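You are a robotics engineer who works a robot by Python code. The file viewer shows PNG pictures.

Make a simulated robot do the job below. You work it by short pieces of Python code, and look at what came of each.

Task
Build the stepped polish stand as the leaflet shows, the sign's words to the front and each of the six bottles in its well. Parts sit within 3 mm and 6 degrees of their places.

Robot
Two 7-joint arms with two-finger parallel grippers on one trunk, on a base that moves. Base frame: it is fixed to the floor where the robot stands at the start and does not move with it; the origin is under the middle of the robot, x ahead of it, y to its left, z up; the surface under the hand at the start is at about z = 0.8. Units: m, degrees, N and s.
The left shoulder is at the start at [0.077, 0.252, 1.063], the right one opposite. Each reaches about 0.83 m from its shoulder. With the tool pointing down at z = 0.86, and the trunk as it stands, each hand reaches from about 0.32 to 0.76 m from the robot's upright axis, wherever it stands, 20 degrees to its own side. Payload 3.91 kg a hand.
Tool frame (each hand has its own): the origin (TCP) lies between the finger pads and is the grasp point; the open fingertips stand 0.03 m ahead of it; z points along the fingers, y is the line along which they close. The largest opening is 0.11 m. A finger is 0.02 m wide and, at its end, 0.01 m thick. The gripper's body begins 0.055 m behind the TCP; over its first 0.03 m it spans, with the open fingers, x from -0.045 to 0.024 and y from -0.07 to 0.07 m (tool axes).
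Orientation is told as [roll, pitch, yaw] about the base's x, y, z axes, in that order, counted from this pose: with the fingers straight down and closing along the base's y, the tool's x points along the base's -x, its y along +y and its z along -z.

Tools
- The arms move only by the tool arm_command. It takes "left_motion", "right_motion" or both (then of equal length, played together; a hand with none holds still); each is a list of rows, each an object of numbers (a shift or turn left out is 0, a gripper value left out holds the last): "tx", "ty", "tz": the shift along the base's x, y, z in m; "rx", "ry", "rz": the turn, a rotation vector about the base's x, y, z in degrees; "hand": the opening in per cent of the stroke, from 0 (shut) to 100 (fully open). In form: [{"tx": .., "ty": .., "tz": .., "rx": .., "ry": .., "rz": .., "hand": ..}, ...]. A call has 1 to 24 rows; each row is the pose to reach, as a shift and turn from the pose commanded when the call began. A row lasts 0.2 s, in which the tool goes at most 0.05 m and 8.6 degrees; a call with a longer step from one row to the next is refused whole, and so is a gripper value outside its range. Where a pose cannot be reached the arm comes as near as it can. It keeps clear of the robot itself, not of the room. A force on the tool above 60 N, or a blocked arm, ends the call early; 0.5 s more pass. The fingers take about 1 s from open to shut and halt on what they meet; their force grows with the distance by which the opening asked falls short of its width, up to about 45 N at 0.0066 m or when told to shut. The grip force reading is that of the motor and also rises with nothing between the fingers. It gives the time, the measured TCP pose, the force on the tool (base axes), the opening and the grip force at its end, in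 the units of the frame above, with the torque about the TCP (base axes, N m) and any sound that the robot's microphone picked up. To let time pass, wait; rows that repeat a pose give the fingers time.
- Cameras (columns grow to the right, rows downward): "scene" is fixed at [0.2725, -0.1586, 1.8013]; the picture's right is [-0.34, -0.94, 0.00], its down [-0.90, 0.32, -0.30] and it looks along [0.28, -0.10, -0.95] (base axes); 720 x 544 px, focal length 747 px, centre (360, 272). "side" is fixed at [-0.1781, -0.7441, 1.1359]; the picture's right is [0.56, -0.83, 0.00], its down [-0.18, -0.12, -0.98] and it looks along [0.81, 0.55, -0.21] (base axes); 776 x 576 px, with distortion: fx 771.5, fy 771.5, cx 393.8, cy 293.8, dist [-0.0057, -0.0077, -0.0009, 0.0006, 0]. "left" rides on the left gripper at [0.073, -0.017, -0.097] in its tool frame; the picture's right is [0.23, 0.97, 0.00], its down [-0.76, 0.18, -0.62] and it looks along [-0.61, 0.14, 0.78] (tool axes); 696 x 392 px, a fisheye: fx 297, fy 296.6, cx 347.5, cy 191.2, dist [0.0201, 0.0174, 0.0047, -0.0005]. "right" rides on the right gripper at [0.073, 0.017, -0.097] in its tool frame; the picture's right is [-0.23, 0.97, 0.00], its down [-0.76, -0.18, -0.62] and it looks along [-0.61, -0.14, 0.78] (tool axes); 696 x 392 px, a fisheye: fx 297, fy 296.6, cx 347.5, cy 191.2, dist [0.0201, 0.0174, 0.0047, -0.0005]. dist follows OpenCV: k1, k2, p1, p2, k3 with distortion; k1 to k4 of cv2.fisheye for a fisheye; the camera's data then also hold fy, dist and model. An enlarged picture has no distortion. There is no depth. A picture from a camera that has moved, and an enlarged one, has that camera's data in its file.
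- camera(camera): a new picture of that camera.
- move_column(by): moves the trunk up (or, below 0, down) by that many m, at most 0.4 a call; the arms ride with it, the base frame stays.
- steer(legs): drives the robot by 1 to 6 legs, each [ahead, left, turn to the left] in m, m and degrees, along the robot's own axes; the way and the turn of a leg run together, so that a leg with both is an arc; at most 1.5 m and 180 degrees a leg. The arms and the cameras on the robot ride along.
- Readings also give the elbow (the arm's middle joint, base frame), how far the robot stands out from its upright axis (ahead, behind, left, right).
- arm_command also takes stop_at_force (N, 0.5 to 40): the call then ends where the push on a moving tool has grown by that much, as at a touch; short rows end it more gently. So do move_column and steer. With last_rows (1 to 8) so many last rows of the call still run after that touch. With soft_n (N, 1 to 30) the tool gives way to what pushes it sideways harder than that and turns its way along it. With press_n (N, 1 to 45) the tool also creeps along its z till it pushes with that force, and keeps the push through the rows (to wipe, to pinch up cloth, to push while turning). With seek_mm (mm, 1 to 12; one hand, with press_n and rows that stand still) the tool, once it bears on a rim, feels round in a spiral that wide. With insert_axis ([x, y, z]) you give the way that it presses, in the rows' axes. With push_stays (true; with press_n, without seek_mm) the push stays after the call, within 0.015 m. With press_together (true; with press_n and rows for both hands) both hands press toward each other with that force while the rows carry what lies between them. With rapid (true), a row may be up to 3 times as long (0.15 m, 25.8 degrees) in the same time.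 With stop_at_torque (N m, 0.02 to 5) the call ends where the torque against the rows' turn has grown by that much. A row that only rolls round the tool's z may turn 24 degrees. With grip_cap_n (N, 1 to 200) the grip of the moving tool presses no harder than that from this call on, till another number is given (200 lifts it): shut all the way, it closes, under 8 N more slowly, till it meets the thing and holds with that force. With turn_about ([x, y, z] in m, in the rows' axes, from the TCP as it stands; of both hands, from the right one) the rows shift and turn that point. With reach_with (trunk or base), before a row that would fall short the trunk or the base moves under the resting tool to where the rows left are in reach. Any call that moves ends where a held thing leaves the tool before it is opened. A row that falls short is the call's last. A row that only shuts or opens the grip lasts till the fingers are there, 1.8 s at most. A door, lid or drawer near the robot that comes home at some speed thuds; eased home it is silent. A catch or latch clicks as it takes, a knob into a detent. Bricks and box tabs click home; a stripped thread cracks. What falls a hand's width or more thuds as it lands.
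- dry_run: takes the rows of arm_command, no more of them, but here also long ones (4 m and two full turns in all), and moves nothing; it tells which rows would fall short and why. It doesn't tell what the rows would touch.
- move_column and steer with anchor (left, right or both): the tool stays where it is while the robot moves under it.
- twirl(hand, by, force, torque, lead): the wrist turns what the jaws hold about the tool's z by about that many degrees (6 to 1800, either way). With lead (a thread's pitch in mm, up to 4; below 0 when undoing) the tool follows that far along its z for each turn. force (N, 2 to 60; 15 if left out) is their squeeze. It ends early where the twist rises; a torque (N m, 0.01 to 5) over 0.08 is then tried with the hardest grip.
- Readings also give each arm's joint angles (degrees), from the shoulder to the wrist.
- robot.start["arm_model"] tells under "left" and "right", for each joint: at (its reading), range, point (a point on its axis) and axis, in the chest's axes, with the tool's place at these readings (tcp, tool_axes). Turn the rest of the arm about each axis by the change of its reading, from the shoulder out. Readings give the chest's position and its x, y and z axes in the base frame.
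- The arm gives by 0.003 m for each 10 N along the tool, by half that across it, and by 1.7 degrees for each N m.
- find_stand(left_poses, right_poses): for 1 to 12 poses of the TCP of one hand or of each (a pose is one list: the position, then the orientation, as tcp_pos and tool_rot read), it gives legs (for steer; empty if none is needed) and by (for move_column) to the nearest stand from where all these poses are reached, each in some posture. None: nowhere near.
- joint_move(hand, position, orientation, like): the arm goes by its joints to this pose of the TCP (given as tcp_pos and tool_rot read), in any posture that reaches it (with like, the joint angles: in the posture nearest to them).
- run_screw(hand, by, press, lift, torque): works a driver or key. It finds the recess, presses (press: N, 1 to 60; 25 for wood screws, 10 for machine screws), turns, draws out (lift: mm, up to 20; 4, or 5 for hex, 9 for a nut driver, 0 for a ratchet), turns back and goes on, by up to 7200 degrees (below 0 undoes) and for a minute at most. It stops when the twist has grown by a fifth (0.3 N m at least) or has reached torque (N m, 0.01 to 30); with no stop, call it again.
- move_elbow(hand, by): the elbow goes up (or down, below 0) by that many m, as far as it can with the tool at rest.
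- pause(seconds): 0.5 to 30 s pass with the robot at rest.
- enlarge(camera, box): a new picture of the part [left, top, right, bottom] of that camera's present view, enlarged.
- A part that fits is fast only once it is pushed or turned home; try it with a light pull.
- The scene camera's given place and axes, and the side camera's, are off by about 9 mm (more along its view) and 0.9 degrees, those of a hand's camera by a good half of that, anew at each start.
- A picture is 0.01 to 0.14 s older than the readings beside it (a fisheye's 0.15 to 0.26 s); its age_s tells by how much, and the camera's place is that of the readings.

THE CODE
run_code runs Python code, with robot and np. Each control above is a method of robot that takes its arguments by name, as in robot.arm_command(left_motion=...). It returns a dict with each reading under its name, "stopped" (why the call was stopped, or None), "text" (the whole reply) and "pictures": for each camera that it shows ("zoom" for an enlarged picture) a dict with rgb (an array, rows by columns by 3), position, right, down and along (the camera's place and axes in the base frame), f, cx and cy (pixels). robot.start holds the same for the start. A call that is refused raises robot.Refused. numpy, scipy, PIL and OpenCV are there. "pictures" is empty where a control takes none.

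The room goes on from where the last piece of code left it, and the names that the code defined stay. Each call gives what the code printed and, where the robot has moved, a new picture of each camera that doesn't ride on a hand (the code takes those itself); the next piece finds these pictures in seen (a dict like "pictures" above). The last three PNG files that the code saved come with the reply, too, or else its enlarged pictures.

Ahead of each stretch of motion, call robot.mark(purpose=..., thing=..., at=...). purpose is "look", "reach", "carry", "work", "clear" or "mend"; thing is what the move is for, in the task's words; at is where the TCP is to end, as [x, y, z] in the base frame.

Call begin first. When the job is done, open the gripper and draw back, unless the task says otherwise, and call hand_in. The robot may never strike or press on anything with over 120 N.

Request:
begin()

```text
The code runs in /workdir/runs/start0.
t: 0.0
left_tcp_pos: [0.4602, -0.0585, 1.1369]
left_tool_rot: [0.0, 0.0, 0.1]
left_force: [0.5, -0.6, 0.6]
left_torque: [-0.02, -0.01, 0.0]
left_gripper_width: 0.1102
left_finger_force: 0.1
left_joint angles: [143.5, -2.8, -69.9, 69.8, -75.0, 114.2, -100.4]
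left_elbow: [0.3802, 0.2082, 1.1953]
right_tcp_pos: [0.3371, -0.4322, 1.1605]
right_tool_rot: [0.0, 0.0, 0.0]
right_force: [0.5, 1.0, -0.4]
right_torque: [-0.02, 0.03, 0.01]
right_gripper_width: 0.11
right_finger_force: 0.1
right_joint angles: [45.2, 120.9, 17.0, 107.8, 130.0, -106.5, 24.9]
right_elbow: [0.065, -0.5277, 1.2445]
trunk travel left (down, up): [-0.326, 0.188]
robot x, y, heading: [0.0001, 0.0006, -0.0]
stands out: [0.505, 0.311, 0.312, 0.611]
chest position: [0.0608, 0.0003, 1.0737]
chest axes: [[0.8462, 0.0, -0.5328], [0.0, 1.0, 0.0], [0.5328, 0.0, 0.8462]]
at 0 s; pictures: scene, side
```

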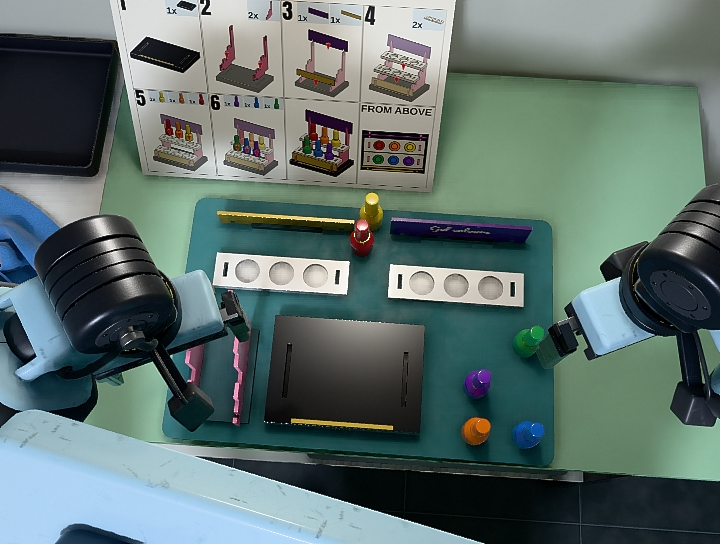

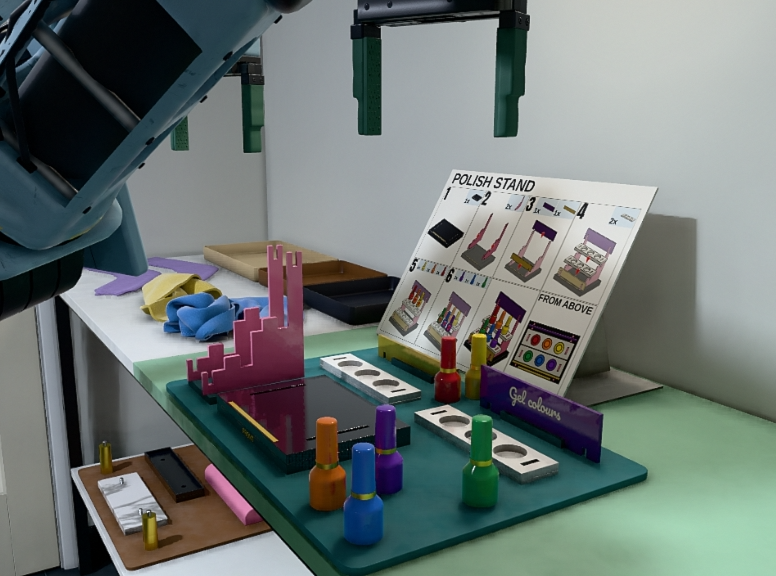

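```python
from PIL import Image
def save(p,n): Image.fromarray(np.asarray(p['rgb']).astype(np.uint8)).save(n)
def zoom(cam,box,n):
    r=robot.enlarge(camera=cam,box=box); p=r['pictures']['zoom']; save(p,n); return p
z1=zoom('scene',[110,0,290,110],'a.png')
z2=zoom('scene',[275,0,455,110],'b.png')
z3=zoom('scene',[275,85,455,195],'c.png')
print(z1['rgb'].shape, {k:v for k,v in z1.items() if k!='rgb'})
print(robot.start.keys())
```

```text
(544, 720, 3) {'position': array([ 0.2725, -0.1586,  1.8013]), 'right': array([-0.3366, -0.9417,  0.    ]), 'down': array([-0.8979,  0.3209, -0.3013]), 'along': array([ 0.2837, -0.1014, -0.9535]), 'f': 2989.3, 'cx': 1000.0, 'cy': 1088.0, 'age_s': 0.031}
dict_keys(['stopped', 'text', 't', 'left_tcp_pos', 'left_tool_rot', 'left_force', 'left_torque', 'left_gripper_width', 'left_finger_force', 'left_joint angles', 'left_elbow', 'right_tcp_pos', 'right_tool_rot', 'right_force', 'right_torque', 'right_gripper_width', 'right_finger_force', 'right_joint angles', 'right_elbow', 'trunk travel left (down, up)', 'robot x, y, heading', 'stands out', 'chest position', 'chest axes', 'pictures', 'arm_model'])
at 0 s; pictures: a.png, b.png, c.png
```

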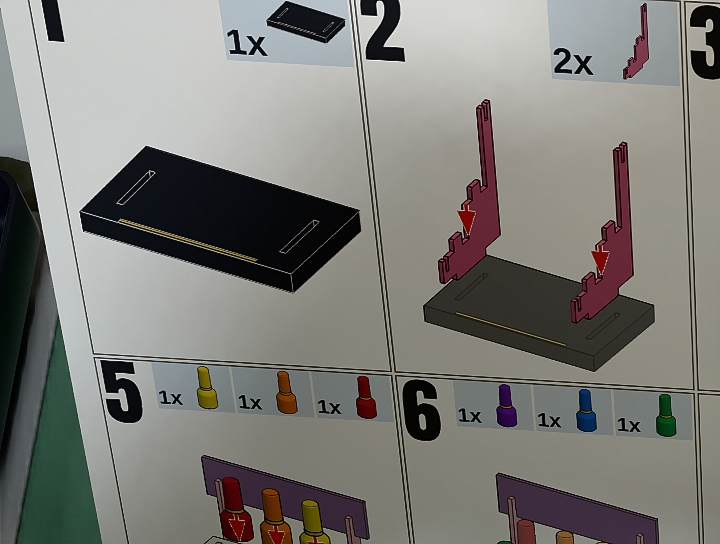

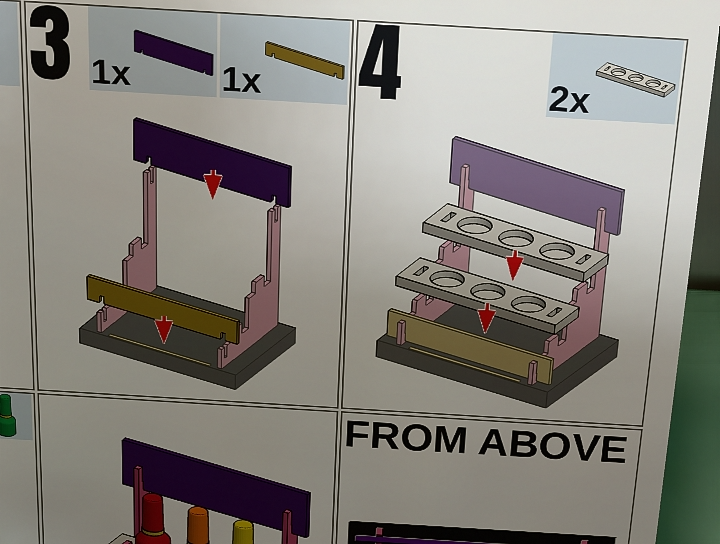

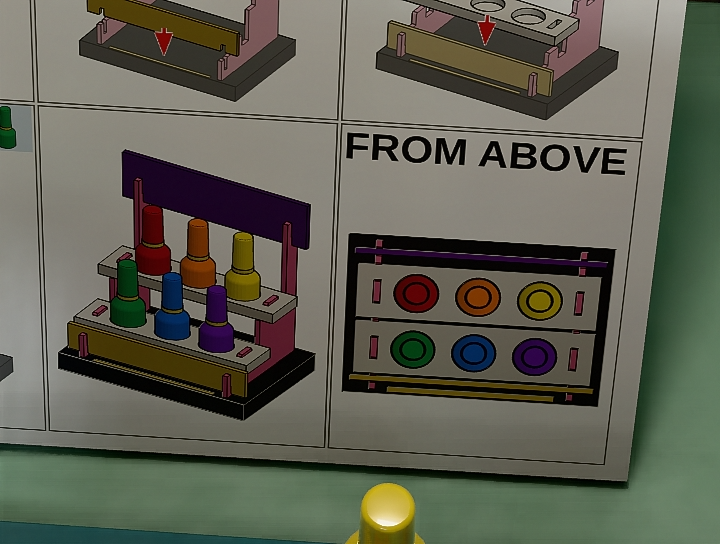

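```python
z1=zoom('scene',[125,85,285,190],'a.png')
z2=zoom('side',[170,230,350,420],'b.png')
z3=zoom('scene',[155,300,315,440],'c.png')
print(z2['rgb'].shape)
print(robot.start['arm_model'])
```

```text
(577, 776, 3)
{'left': {'at': [143.54, -2.77, -69.93, 69.81, -74.96, 114.2, -100.36], 'range': [[-66.0, 170.0], [-23.0, 147.0], [-147.0, 147.0], [2.0, 144.0], [-164.0, 164.0], [-115.0, 115.0], [-172.0, 172.0]], 'point': [[0.02, 0.182, 0.0], [0.02, 0.252, 0.0], [0.0793, 0.2472, 0.0802], [0.2084, 0.2078, 0.2724], [0.2205, 0.1279, 0.336], [0.2039, -0.0595, 0.4267], [0.2332, -0.0595, 0.3802]], 'axis': [[0.0, -1.0, 0.0], [-0.8043, 0.0, 0.5942], [-0.5936, 0.0483, -0.8033], [0.7456, -0.3428, -0.5715], [0.0795, 0.8972, -0.4344], [0.8324, 0.18, 0.5241], [-0.5328, 0.0, 0.8463]], 'slides': [False, False, False, False, False, False, False], 'tcp': [0.3051, -0.0595, 0.2659], 'tool_axes': [[-0.8463, -0.0001, -0.5328], [-0.0001, 1.0, 0.0], [0.5328, 0.0, -0.8463]]}, 'right': {'at': [45.22, 120.94, 16.96, 107.75, 130.03, -106.5, 24.92], 'range': [[-66.0, 170.0], [-23.0, 147.0], [-147.0, 147.0], [2.0, 144.0], [-164.0, 164.0], [-115.0, 115.0], [-172.0, 172.0]], 'point': [[0.02, -0.182, 0.0], [0.02, -0.252, 0.0], [-0.0164, -0.3376, 0.0362], [-0.0866, -0.5329, 0.1462], [-0.0351, -0.5163, 0.2336], [0.0869, -0.4318, 0.3806], [0.1162, -0.4319, 0.3341]], 'axis': [[0.0, -1.0, 0.0], [-0.7044, 0.0, -0.7098], [-0.365, -0.8577, 0.3622], [-0.7878, 0.4918, 0.3708], [0.5838, 0.4043, 0.704], [0.3564, -0.9068, 0.2252], [0.5337, -0.0003, -0.8457]], 'slides': [False, False, False, False, False, False, False], 'tcp': [0.1883, -0.4319, 0.22], 'tool_axes': [[-0.8457, -0.0002, -0.5337], [0.0, 1.0, -0.0004], [0.5337, -0.0003, -0.8457]]}}
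at 0 s; pictures: a.png, b.png, c.png
```

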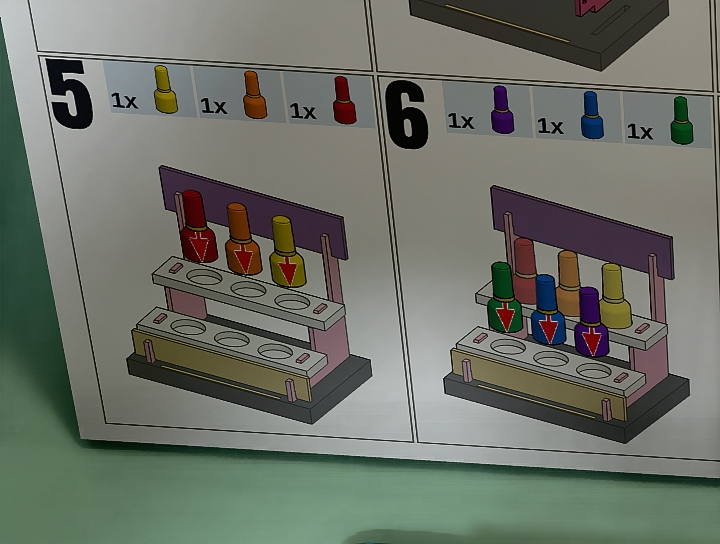

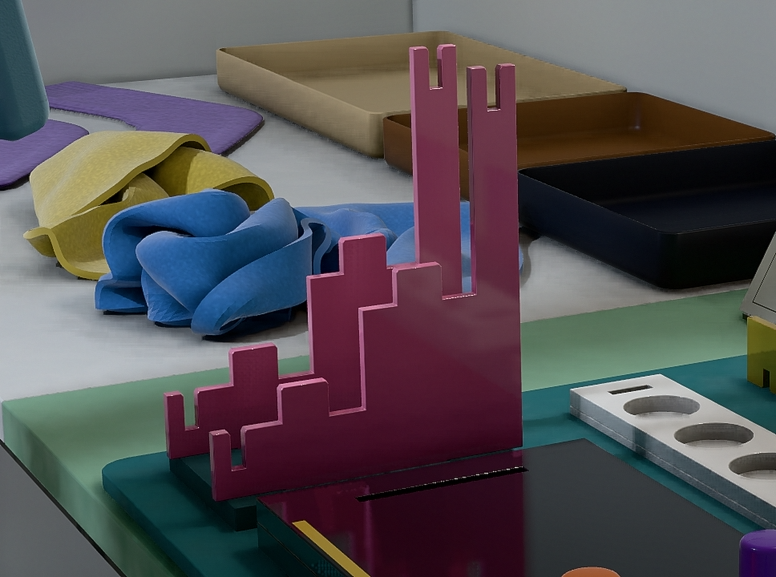

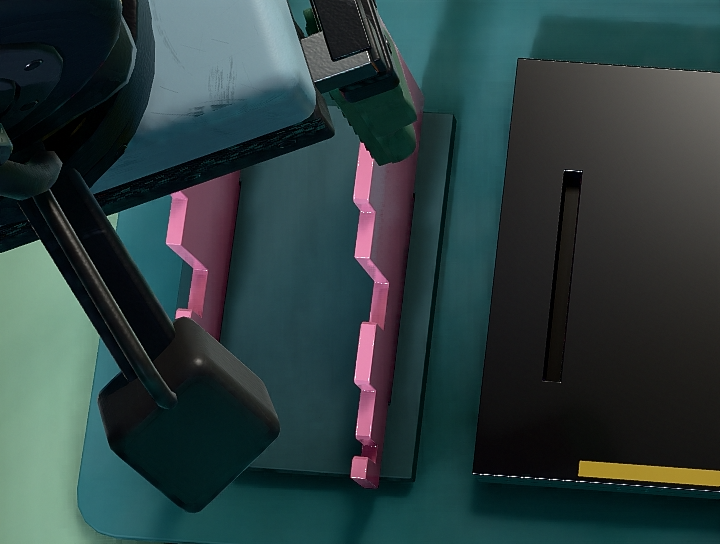

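```python
z1=zoom('scene',[200,185,380,305],'a.png')
z2=zoom('scene',[370,195,550,315],'b.png')
z3=zoom('side',[400,330,630,500],'c.png')
```

```text
at 0 s; pictures: a.png, b.png, c.png
```

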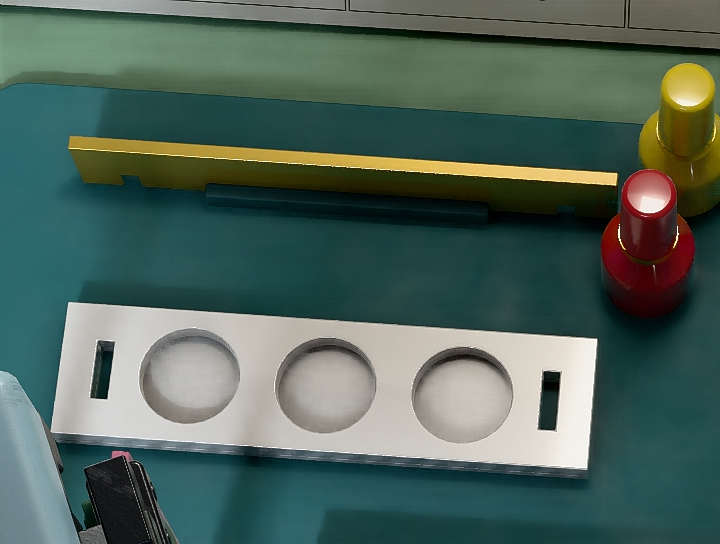

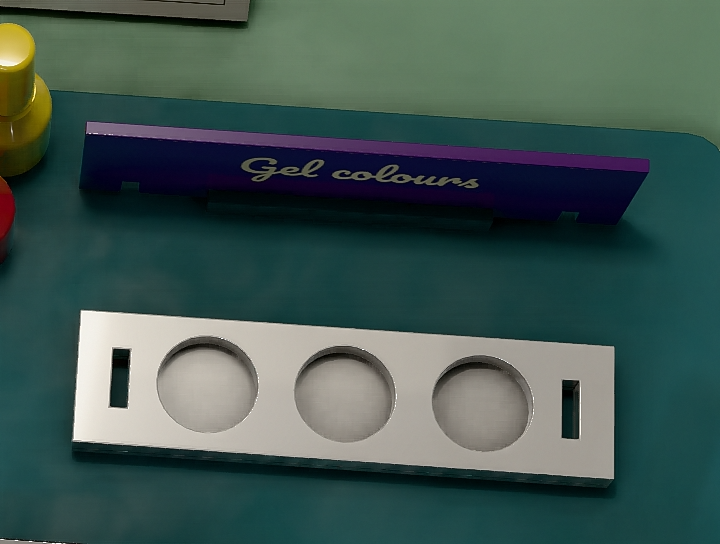

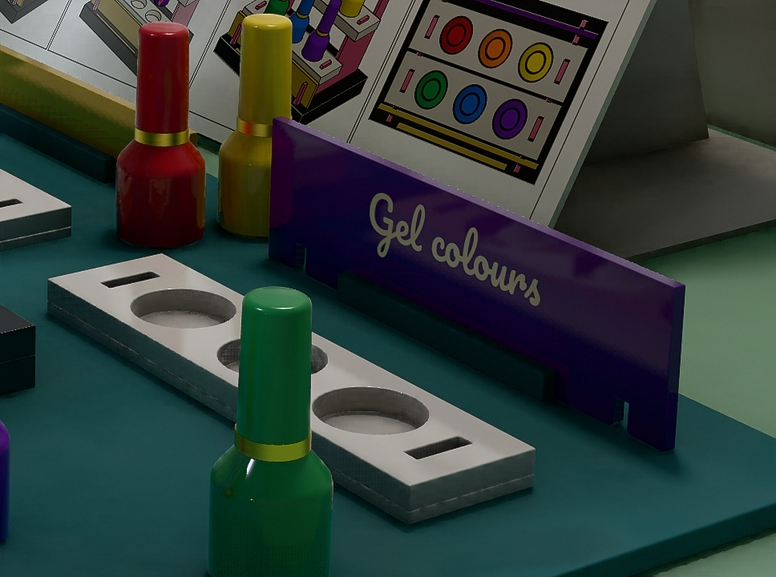

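```python
L0=robot.camera(camera='left')['pictures']['left']; save(L0,'a.png')
R0=robot.camera(camera='right')['pictures']['right']; save(R0,'b.png')
z3=zoom('side',[200,310,500,500],'c.png')
print({k:v for k,v in L0.items() if k!='rgb'})
print({k:v for k,v in R0.items() if k!='rgb'})
for c in robot.start['pictures']: print({k:v for k,v in robot.start['pictures'][c].items() if k!='rgb'})
```

```text
{'position': array([ 0.3867, -0.0766,  1.2341]), 'right': array([-0.2274,  0.9738,  0.    ]), 'down': array([0.7611, 0.1776, 0.6238]), 'along': array([ 0.6075,  0.1418, -0.7816]), 'f': 297.0, 'cx': 347.5, 'cy': 191.2, 'fy': 296.6, 'dist': array([ 0.0201,  0.0174,  0.0047, -0.0005]), 'model': 'fisheye', 'age_s': 0.21}
{'position': array([ 0.2651, -0.4153,  1.2563]), 'right': array([ 2.284e-01,  9.736e-01, -5.000e-04]), 'down': array([ 0.7612, -0.1783,  0.6235]), 'along': array([ 0.607 , -0.1428, -0.7818]), 'f': 297.0, 'cx': 347.5, 'cy': 191.2, 'fy': 296.6, 'dist': array([ 0.0201,  0.0174,  0.0047, -0.0005]), 'model': 'fisheye', 'age_s': 0.206}
{'position': array([ 0.2725, -0.1586,  1.8013]), 'right': array([-0.3366, -0.9417,  0.    ]), 'down': array([-0.8979,  0.3209, -0.3013]), 'along': array([ 0.2837, -0.1014, -0.9535]), 'f': 747.3, 'cx': 360.0, 'cy': 272.0, 'age_s': 0.031}
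{'position': array([ 0.2651, -0.4153,  1.2563]), 'right': array([ 2.284e-01,  9.736e-01, -5.000e-04]), 'down': array([ 0.7612, -0.1783,  0.6235]), 'along': array([ 0.607 , -0.1428, -0.7818]), 'f': 297.0, 'cx': 347.5, 'cy': 191.2, 'fy': 296.6, 'dist': array([ 0.0201,  0.0174,  0.0047, -0.0005]), 'model': 'fisheye', 'age_s': 0.206}
{'position': array([ 0.3867, -0.0766,  1.2341]), 'right': array([-0.2274,  0.9738,  0.    ]), 'down': array([0.7611, 0.1776, 0.6238]), 'along': array([ 0.6075,  0.1418, -0.7816]), 'f': 297.0, 'cx': 347.5, 'cy': 191.2, 'fy': 296.6, 'dist': array([ 0.0201,  0.0174,  0.0047, -0.0005]), 'model': 'fisheye', 'age_s': 0.21}
{'position': array([-0.1781, -0.7441,  1.1359]), 'right': array([ 0.5641, -0.8257,  0.    ]), 'down': array([-0.1765, -0.1206, -0.9769]), 'along': array([ 0.8066,  0.5511, -0.2137]), 'f': 771.5, 'cx': 393.8, 'cy': 293.8, 'fy': 771.5, 'dist': array([-0.0057, -0.0077, -0.0009,  0.0006,  0.    ]), 'model': 'radial', 'age_s': 0.016}
at 0 s; pictures: a.png, b.png, c.png
```

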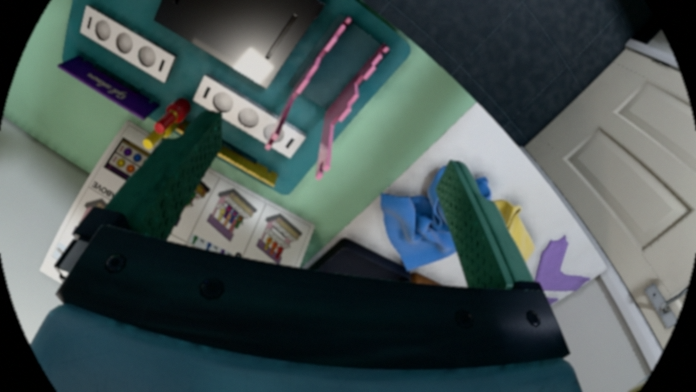

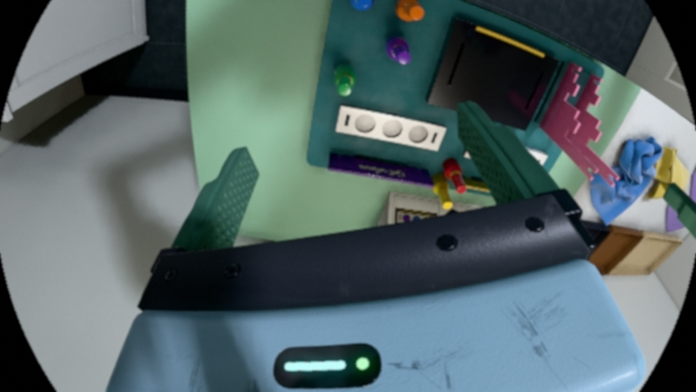

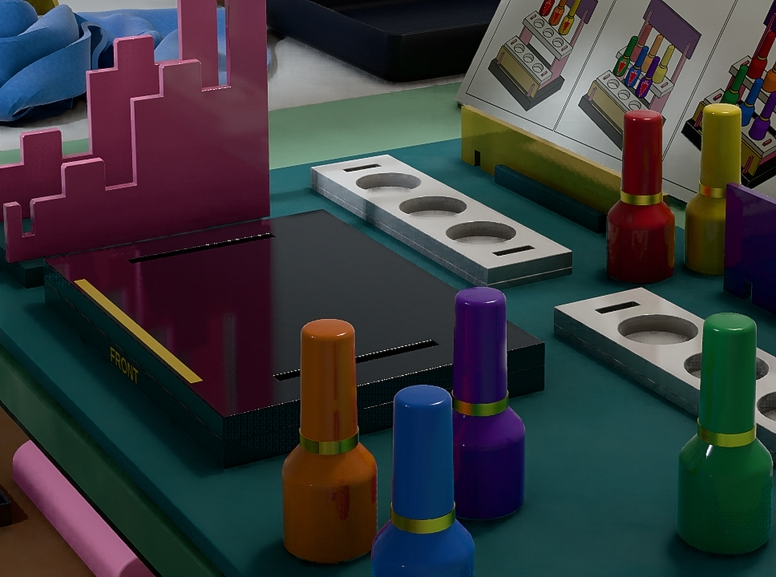

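```python
import cv2, pickle
from scipy.spatial.transform import Rotation as Rot
from scipy.optimize import least_squares
def Z(cam,box):
    return robot.enlarge(camera=cam,box=[float(b) for b in box])['pictures']['zoom']
def meta(p): return {k:v for k,v in p.items() if k!='rgb'}
print(meta(Z('scene',[150,180,270,270])))
print(meta(Z('scene',[270,180,390,270])))
print(meta(Z('side',[170,230,299,326])))
print(meta(Z('side',[470,330,599,426])))
p=Z('left',[250,0,410,190]); print(meta(p),p['rgb'].shape); save(p,'a.png')
p=Z('right',[420,0,620,190]); print(meta(p),p['rgb'].shape); save(p,'b.png')
p=Z('side',[330,0,550,160]); save(p,'c.png')
```

```text
{'position': array([ 0.2725, -0.1586,  1.8013]), 'right': array([-0.3366, -0.9417,  0.    ]), 'down': array([-0.8979,  0.3209, -0.3013]), 'along': array([ 0.2837, -0.1014, -0.9535]), 'f': 4483.9, 'cx': 1260.0, 'cy': 554.0, 'age_s': 0.031}
{'position': array([ 0.2725, -0.1586,  1.8013]), 'right': array([-0.3366, -0.9417,  0.    ]), 'down': array([-0.8979,  0.3209, -0.3013]), 'along': array([ 0.2837, -0.1014, -0.9535]), 'f': 4483.9, 'cx': 540.0, 'cy': 554.0, 'age_s': 0.031}
{'position': array([-0.1781, -0.7441,  1.1359]), 'right': array([ 0.5641, -0.8257,  0.    ]), 'down': array([-0.1765, -0.1206, -0.9769]), 'along': array([ 0.8066,  0.5511, -0.2137]), 'f': 4632.4, 'cx': 1345.4, 'cy': 383.2, 'age_s': 0.016}
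{'position': array([-0.1781, -0.7441,  1.1359]), 'right': array([ 0.5641, -0.8257,  0.    ]), 'down': array([-0.1765, -0.1206, -0.9769]), 'along': array([ 0.8066,  0.5511, -0.2137]), 'f': 4631.2, 'cx': -457.0, 'cy': -217.4, 'age_s': 0.016}
{'position': array([ 0.3867, -0.0766,  1.2341]), 'right': array([-0.2274,  0.9738,  0.    ]), 'down': array([0.7611, 0.1776, 0.6238]), 'along': array([ 0.6075,  0.1418, -0.7816]), 'f': 908.9, 'cx': 414.3, 'cy': 699.5, 'age_s': 0.21} (696, 696, 3)
{'position': array([ 0.2651, -0.4153,  1.2563]), 'right': array([ 2.284e-01,  9.736e-01, -5.000e-04]), 'down': array([ 0.7612, -0.1783,  0.6235]), 'along': array([ 0.607 , -0.1428, -0.7818]), 'f': 564.2, 'cx': -140.6, 'cy': 642.8, 'age_s': 0.206} (696, 696, 3)
at 0 s; pictures: a.png, b.png, c.png
```

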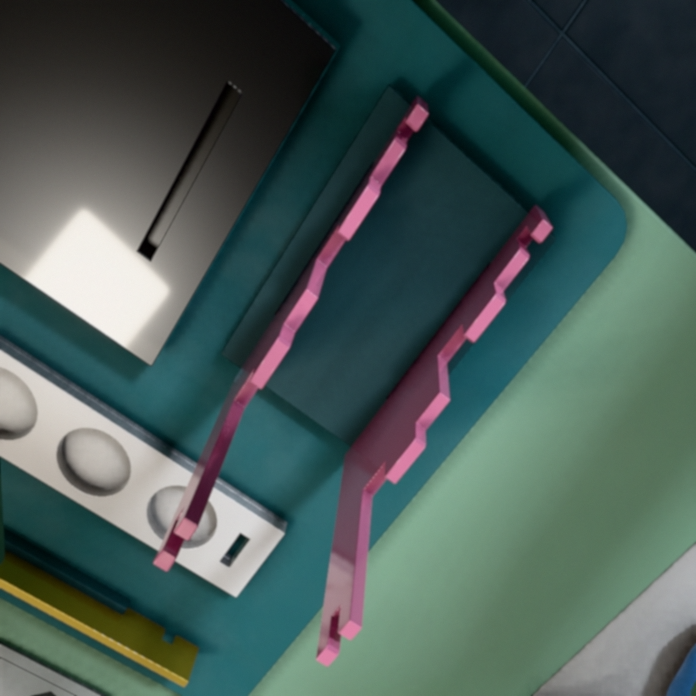

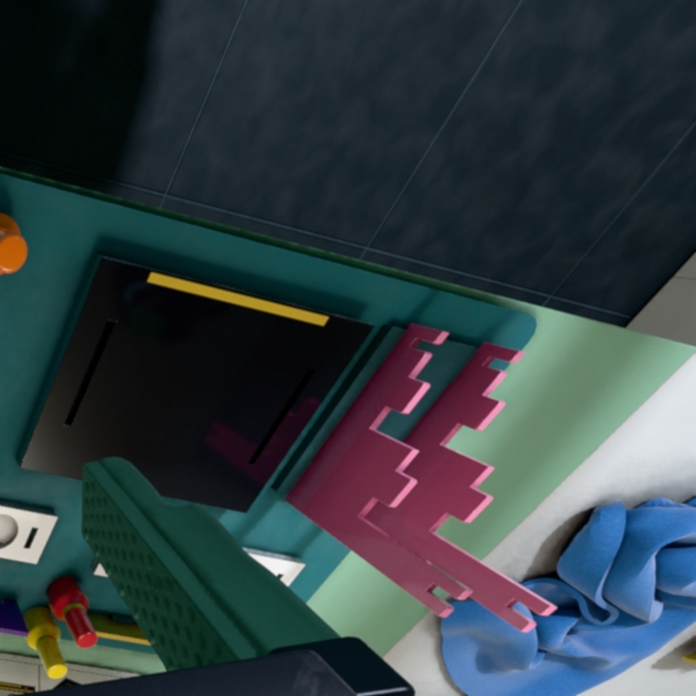

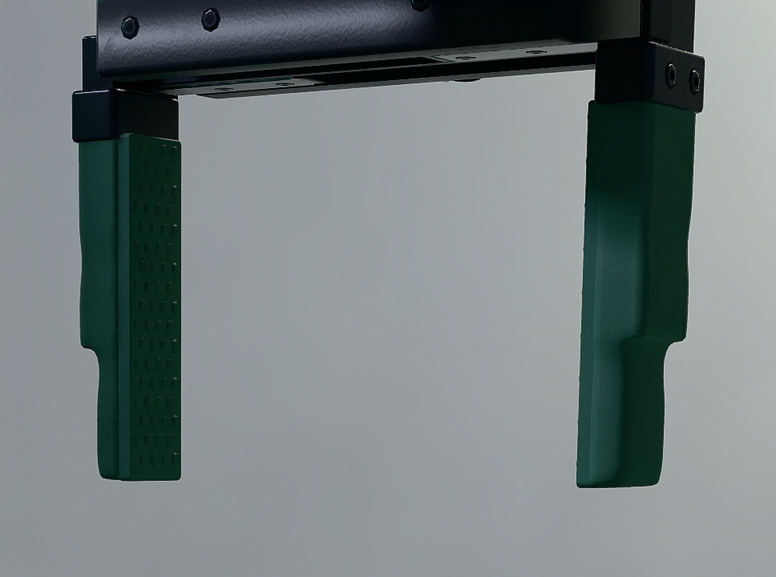

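```python
RAW={c:robot.start['pictures'][c] for c in robot.start['pictures']}
def n2raw(cam,uv):
    uv=np.atleast_2d(uv).astype(float); p=RAW[cam]
    if cam in('left','right'):
        r=np.hypot(uv[:,0],uv[:,1])+1e-12; th=np.arctan(r); k=p['dist']
        td=th*(1+k[0]*th**2+k[1]*th**4+k[2]*th**6+k[3]*th**8); uv=uv*(td/r)[:,None]
    return np.c_[uv[:,0]*p['f']+p['cx'],uv[:,1]*p.get('fy',p['f'])+p['cy']]
def mosaic(cam,box,F,step):
    p0=RAW[cam]; W,H=p0['rgb'].shape[1],p0['rgb'].shape[0]
    u0,v0,u1,v1=box
    out=np.zeros((int((v1-v0)*F),int((u1-u0)*F),3),np.uint8); best=np.zeros(out.shape[:2],np.float32)
    g=np.array([[u,v] for u in np.linspace(u0,u1,9) for v in np.linspace(v0,v1,9)]); r=n2raw(cam,g)
    x0,y0=np.maximum(r.min(0),0); x1,y1=np.minimum(r.max(0),[W,H])
    sx,sy=step
    xs=np.linspace(x0,max(x0,x1-sx),int(np.ceil(max(0,x1-x0-sx)/(sx*.85)))+1); ys=np.linspace(y0,max(y0,y1-sy),int(np.ceil(max(0,y1-y0-sy)/(sy*.85)))+1)
    for x in xs:
        for y in ys:
            x=min(x,W-sx); y=min(y,H-sy)
            p=Z(cam,[round(x),round(y),round(x)+sx,round(y)+sy]); s=F/p['f']
            # continuous coords: pixel i covers [i,i+1)
            M=np.array([[s,0,(-p['cx']+.5)*s-u0*F-.5],[0,s,(-p['cy']+.5)*s-v0*F-.5]])
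            h,w=p['rgb'].shape[:2]
            wt=np.minimum(np.minimum(np.arange(w),np.arange(w)[::-1])[None,:],np.minimum(np.arange(h),np.arange(h)[::-1])[:,None]).astype(np.float32)
            a=cv2.warpAffine(np.asarray(p['rgb']).astype(np.uint8),M,out.shape[1::-1],flags=cv2.INTER_CUBIC); ww=cv2.warpAffine(wt,M,out.shape[1::-1])
            m=ww>best; out[m]=a[m]; best[m]=ww[m]
    d=meta(p); d.update(rgb=out,f=F,cx=-u0*F,cy=-v0*F,cam=cam); return d
import time
t=time.time()
MS=mosaic('scene',[(150-360)/747.3,(180-272)/747.3,(600-360)/747.3,(475-272)/747.3],4484,(120,90))
print(time.time()-t)
MD=mosaic('side',[(160-393.8)/771.5,(230-293.8)/771.5,(660-393.8)/771.5,(576-293.8)/771.5],4630,(129,96))
print(time.time()-t, MS['rgb'].shape, MD['rgb'].shape)
save(MS,'MS.png'); save(MD,'MD.png')
```

```text
14.604053735733032
40.88875603675842 (1770, 2700, 3) (2076, 3000, 3)
at 0 s; pictures: none, as the robot has not moved
```

View /workdir/runs/start0/MS.png

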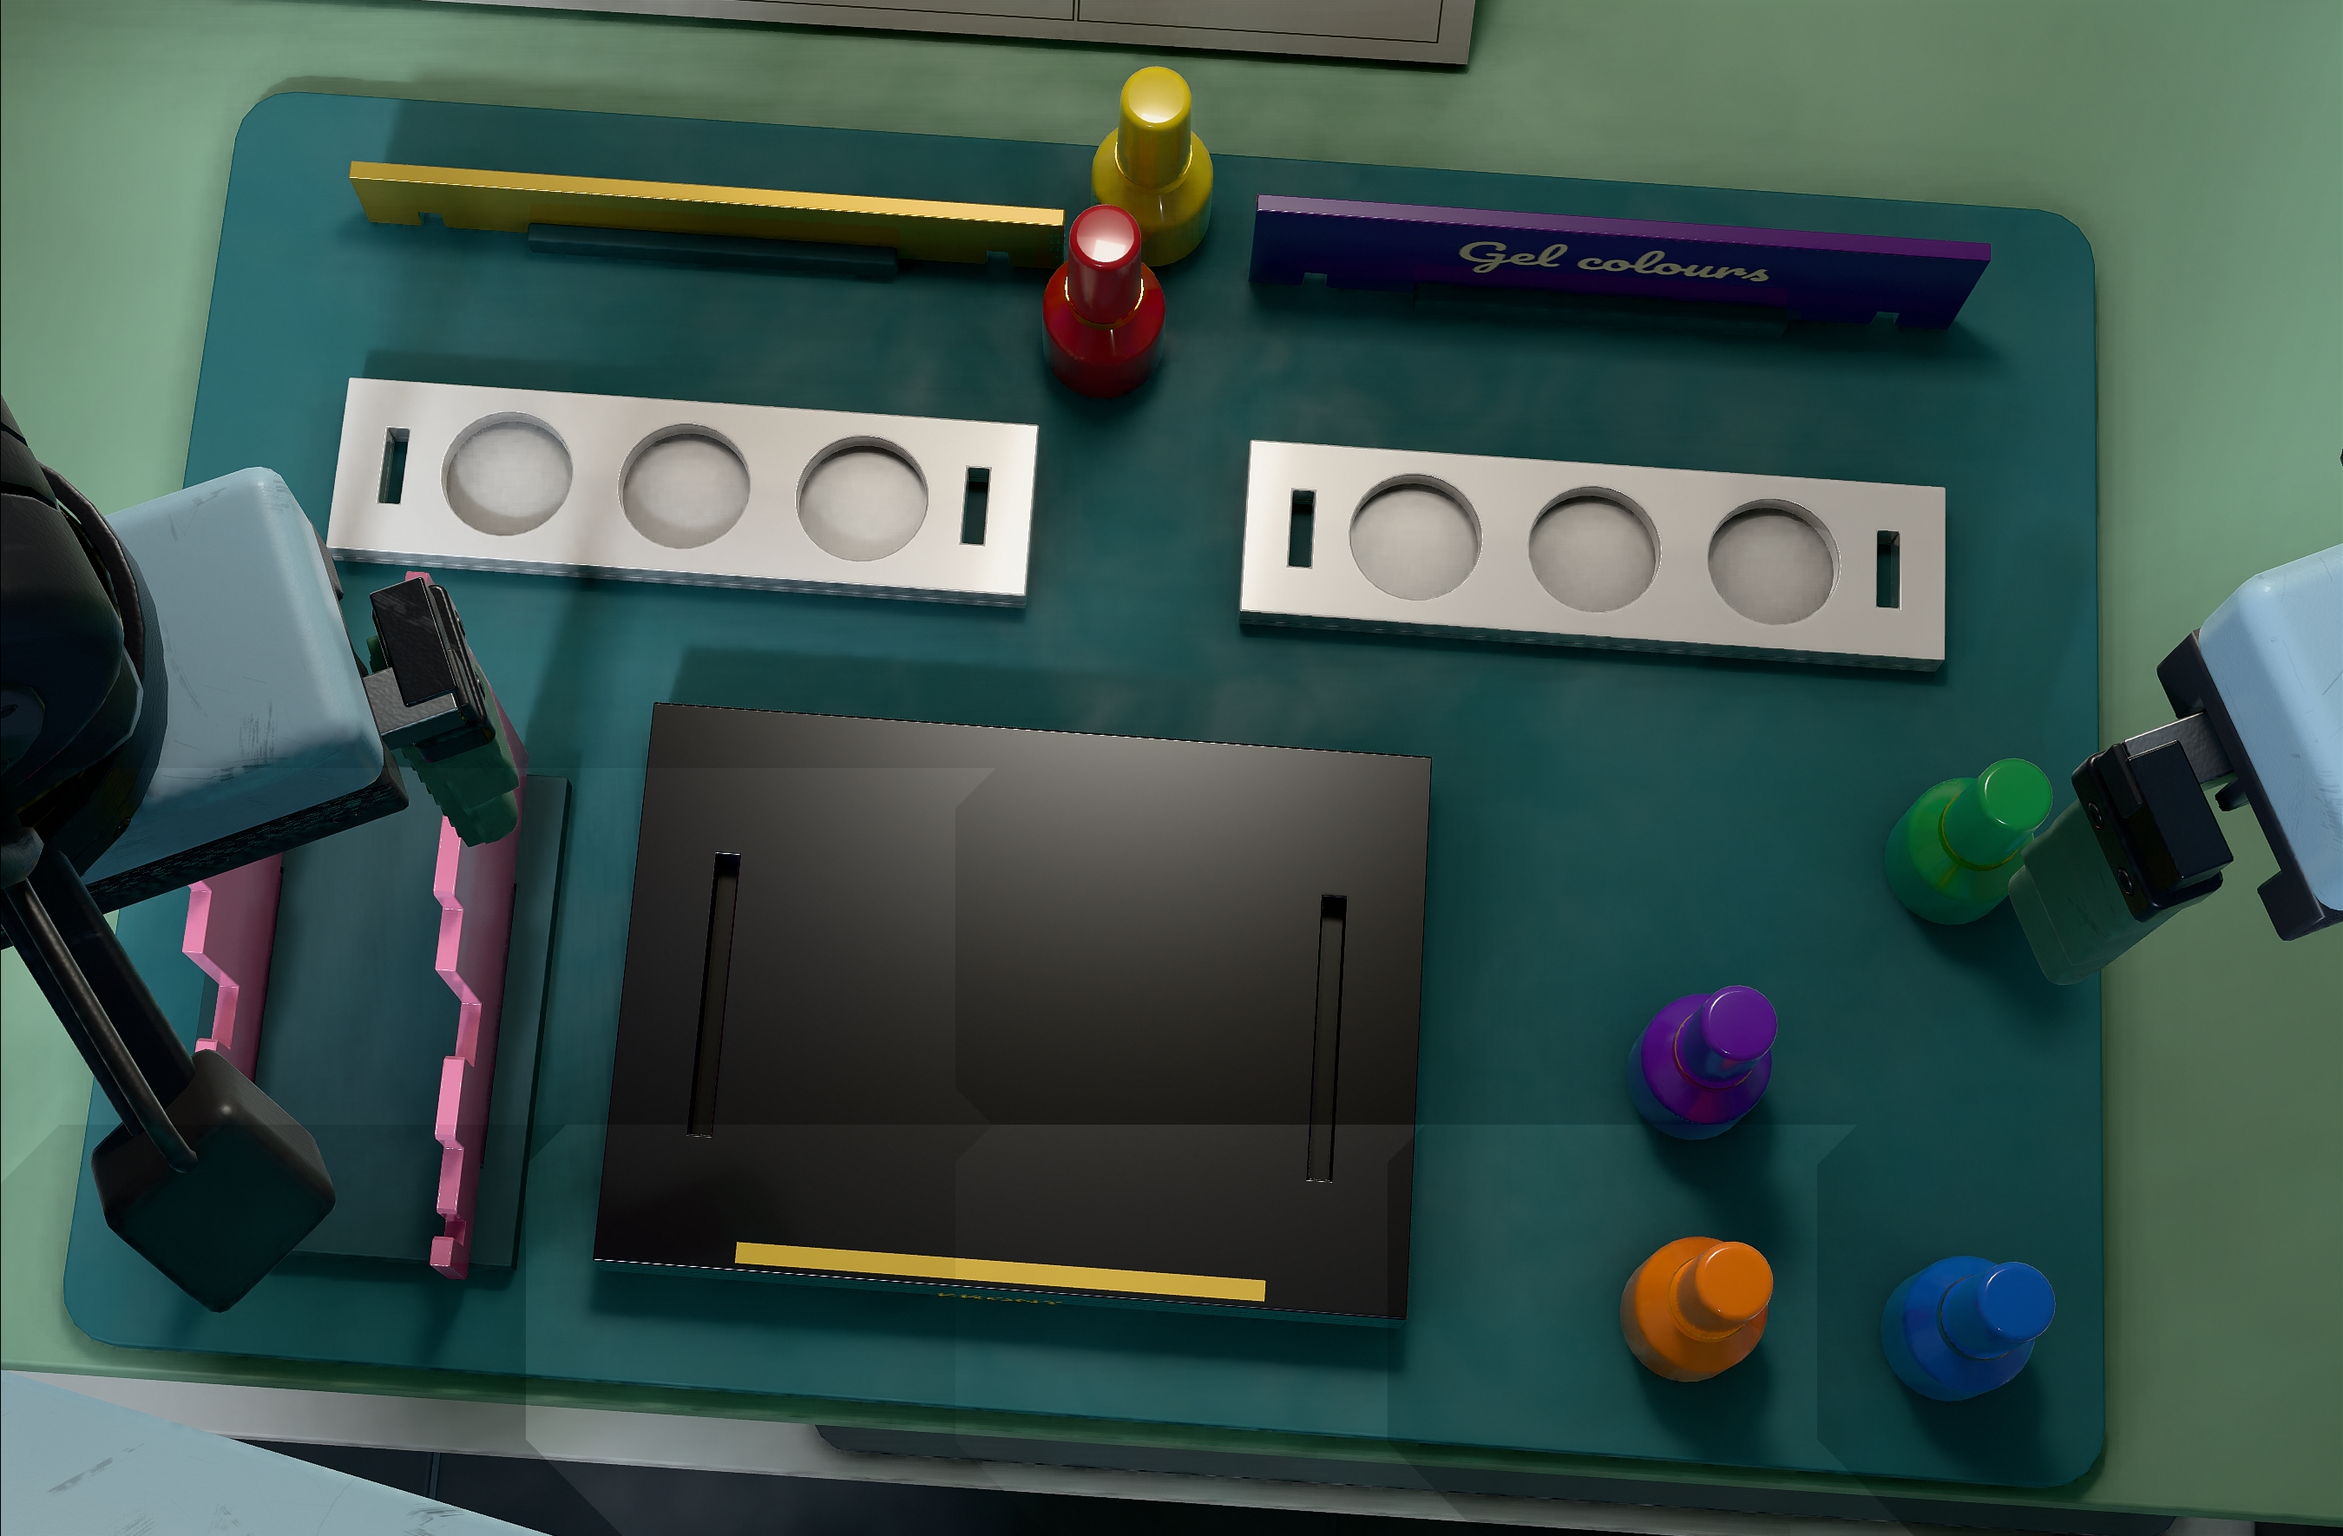

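View /workdir/runs/start0/MD.png

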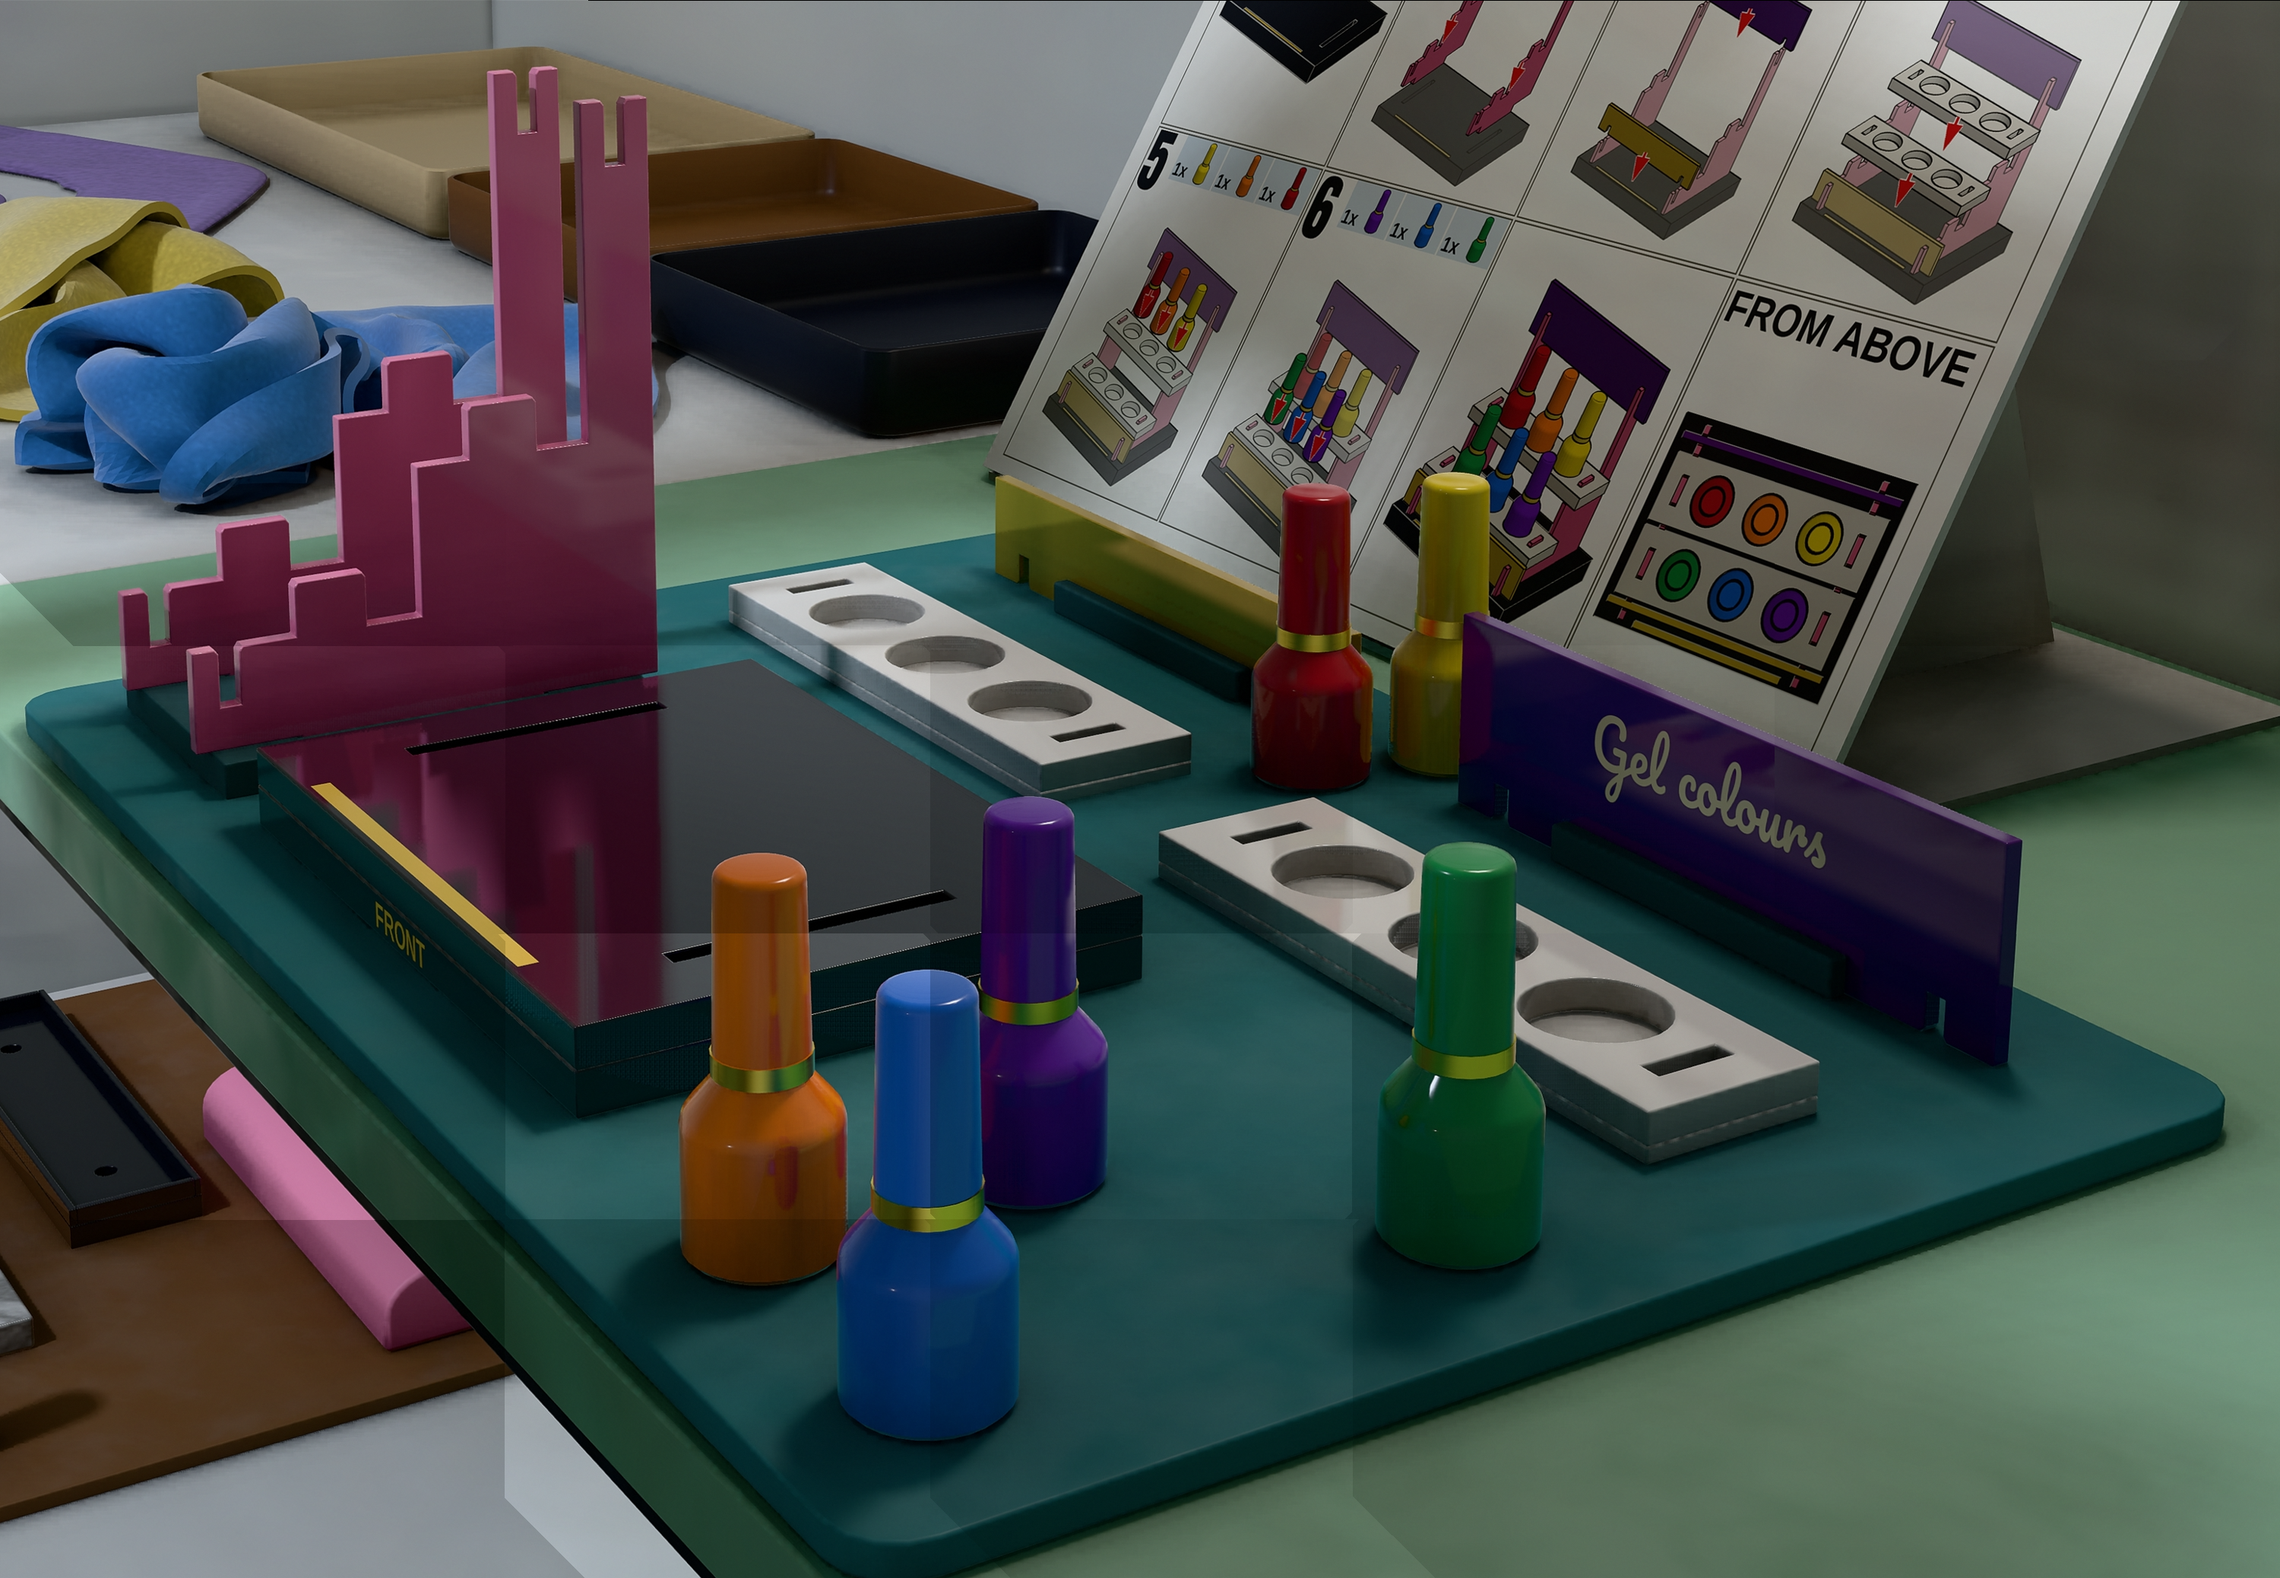

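```python
ML=mosaic('left',[-1.9,-1.15,0.25,0.02],800,(120,68))
MR=mosaic('right',[-0.2,-0.95,1.45,0.08],1100,(120,68))
save(ML,'ML.png'); save(MR,'MR.png')
print(ML['rgb'].shape,MR['rgb'].shape)
```

```text
(936, 1720, 3) (1133, 1815, 3)
at 0 s; pictures: ML.png, MR.png
```

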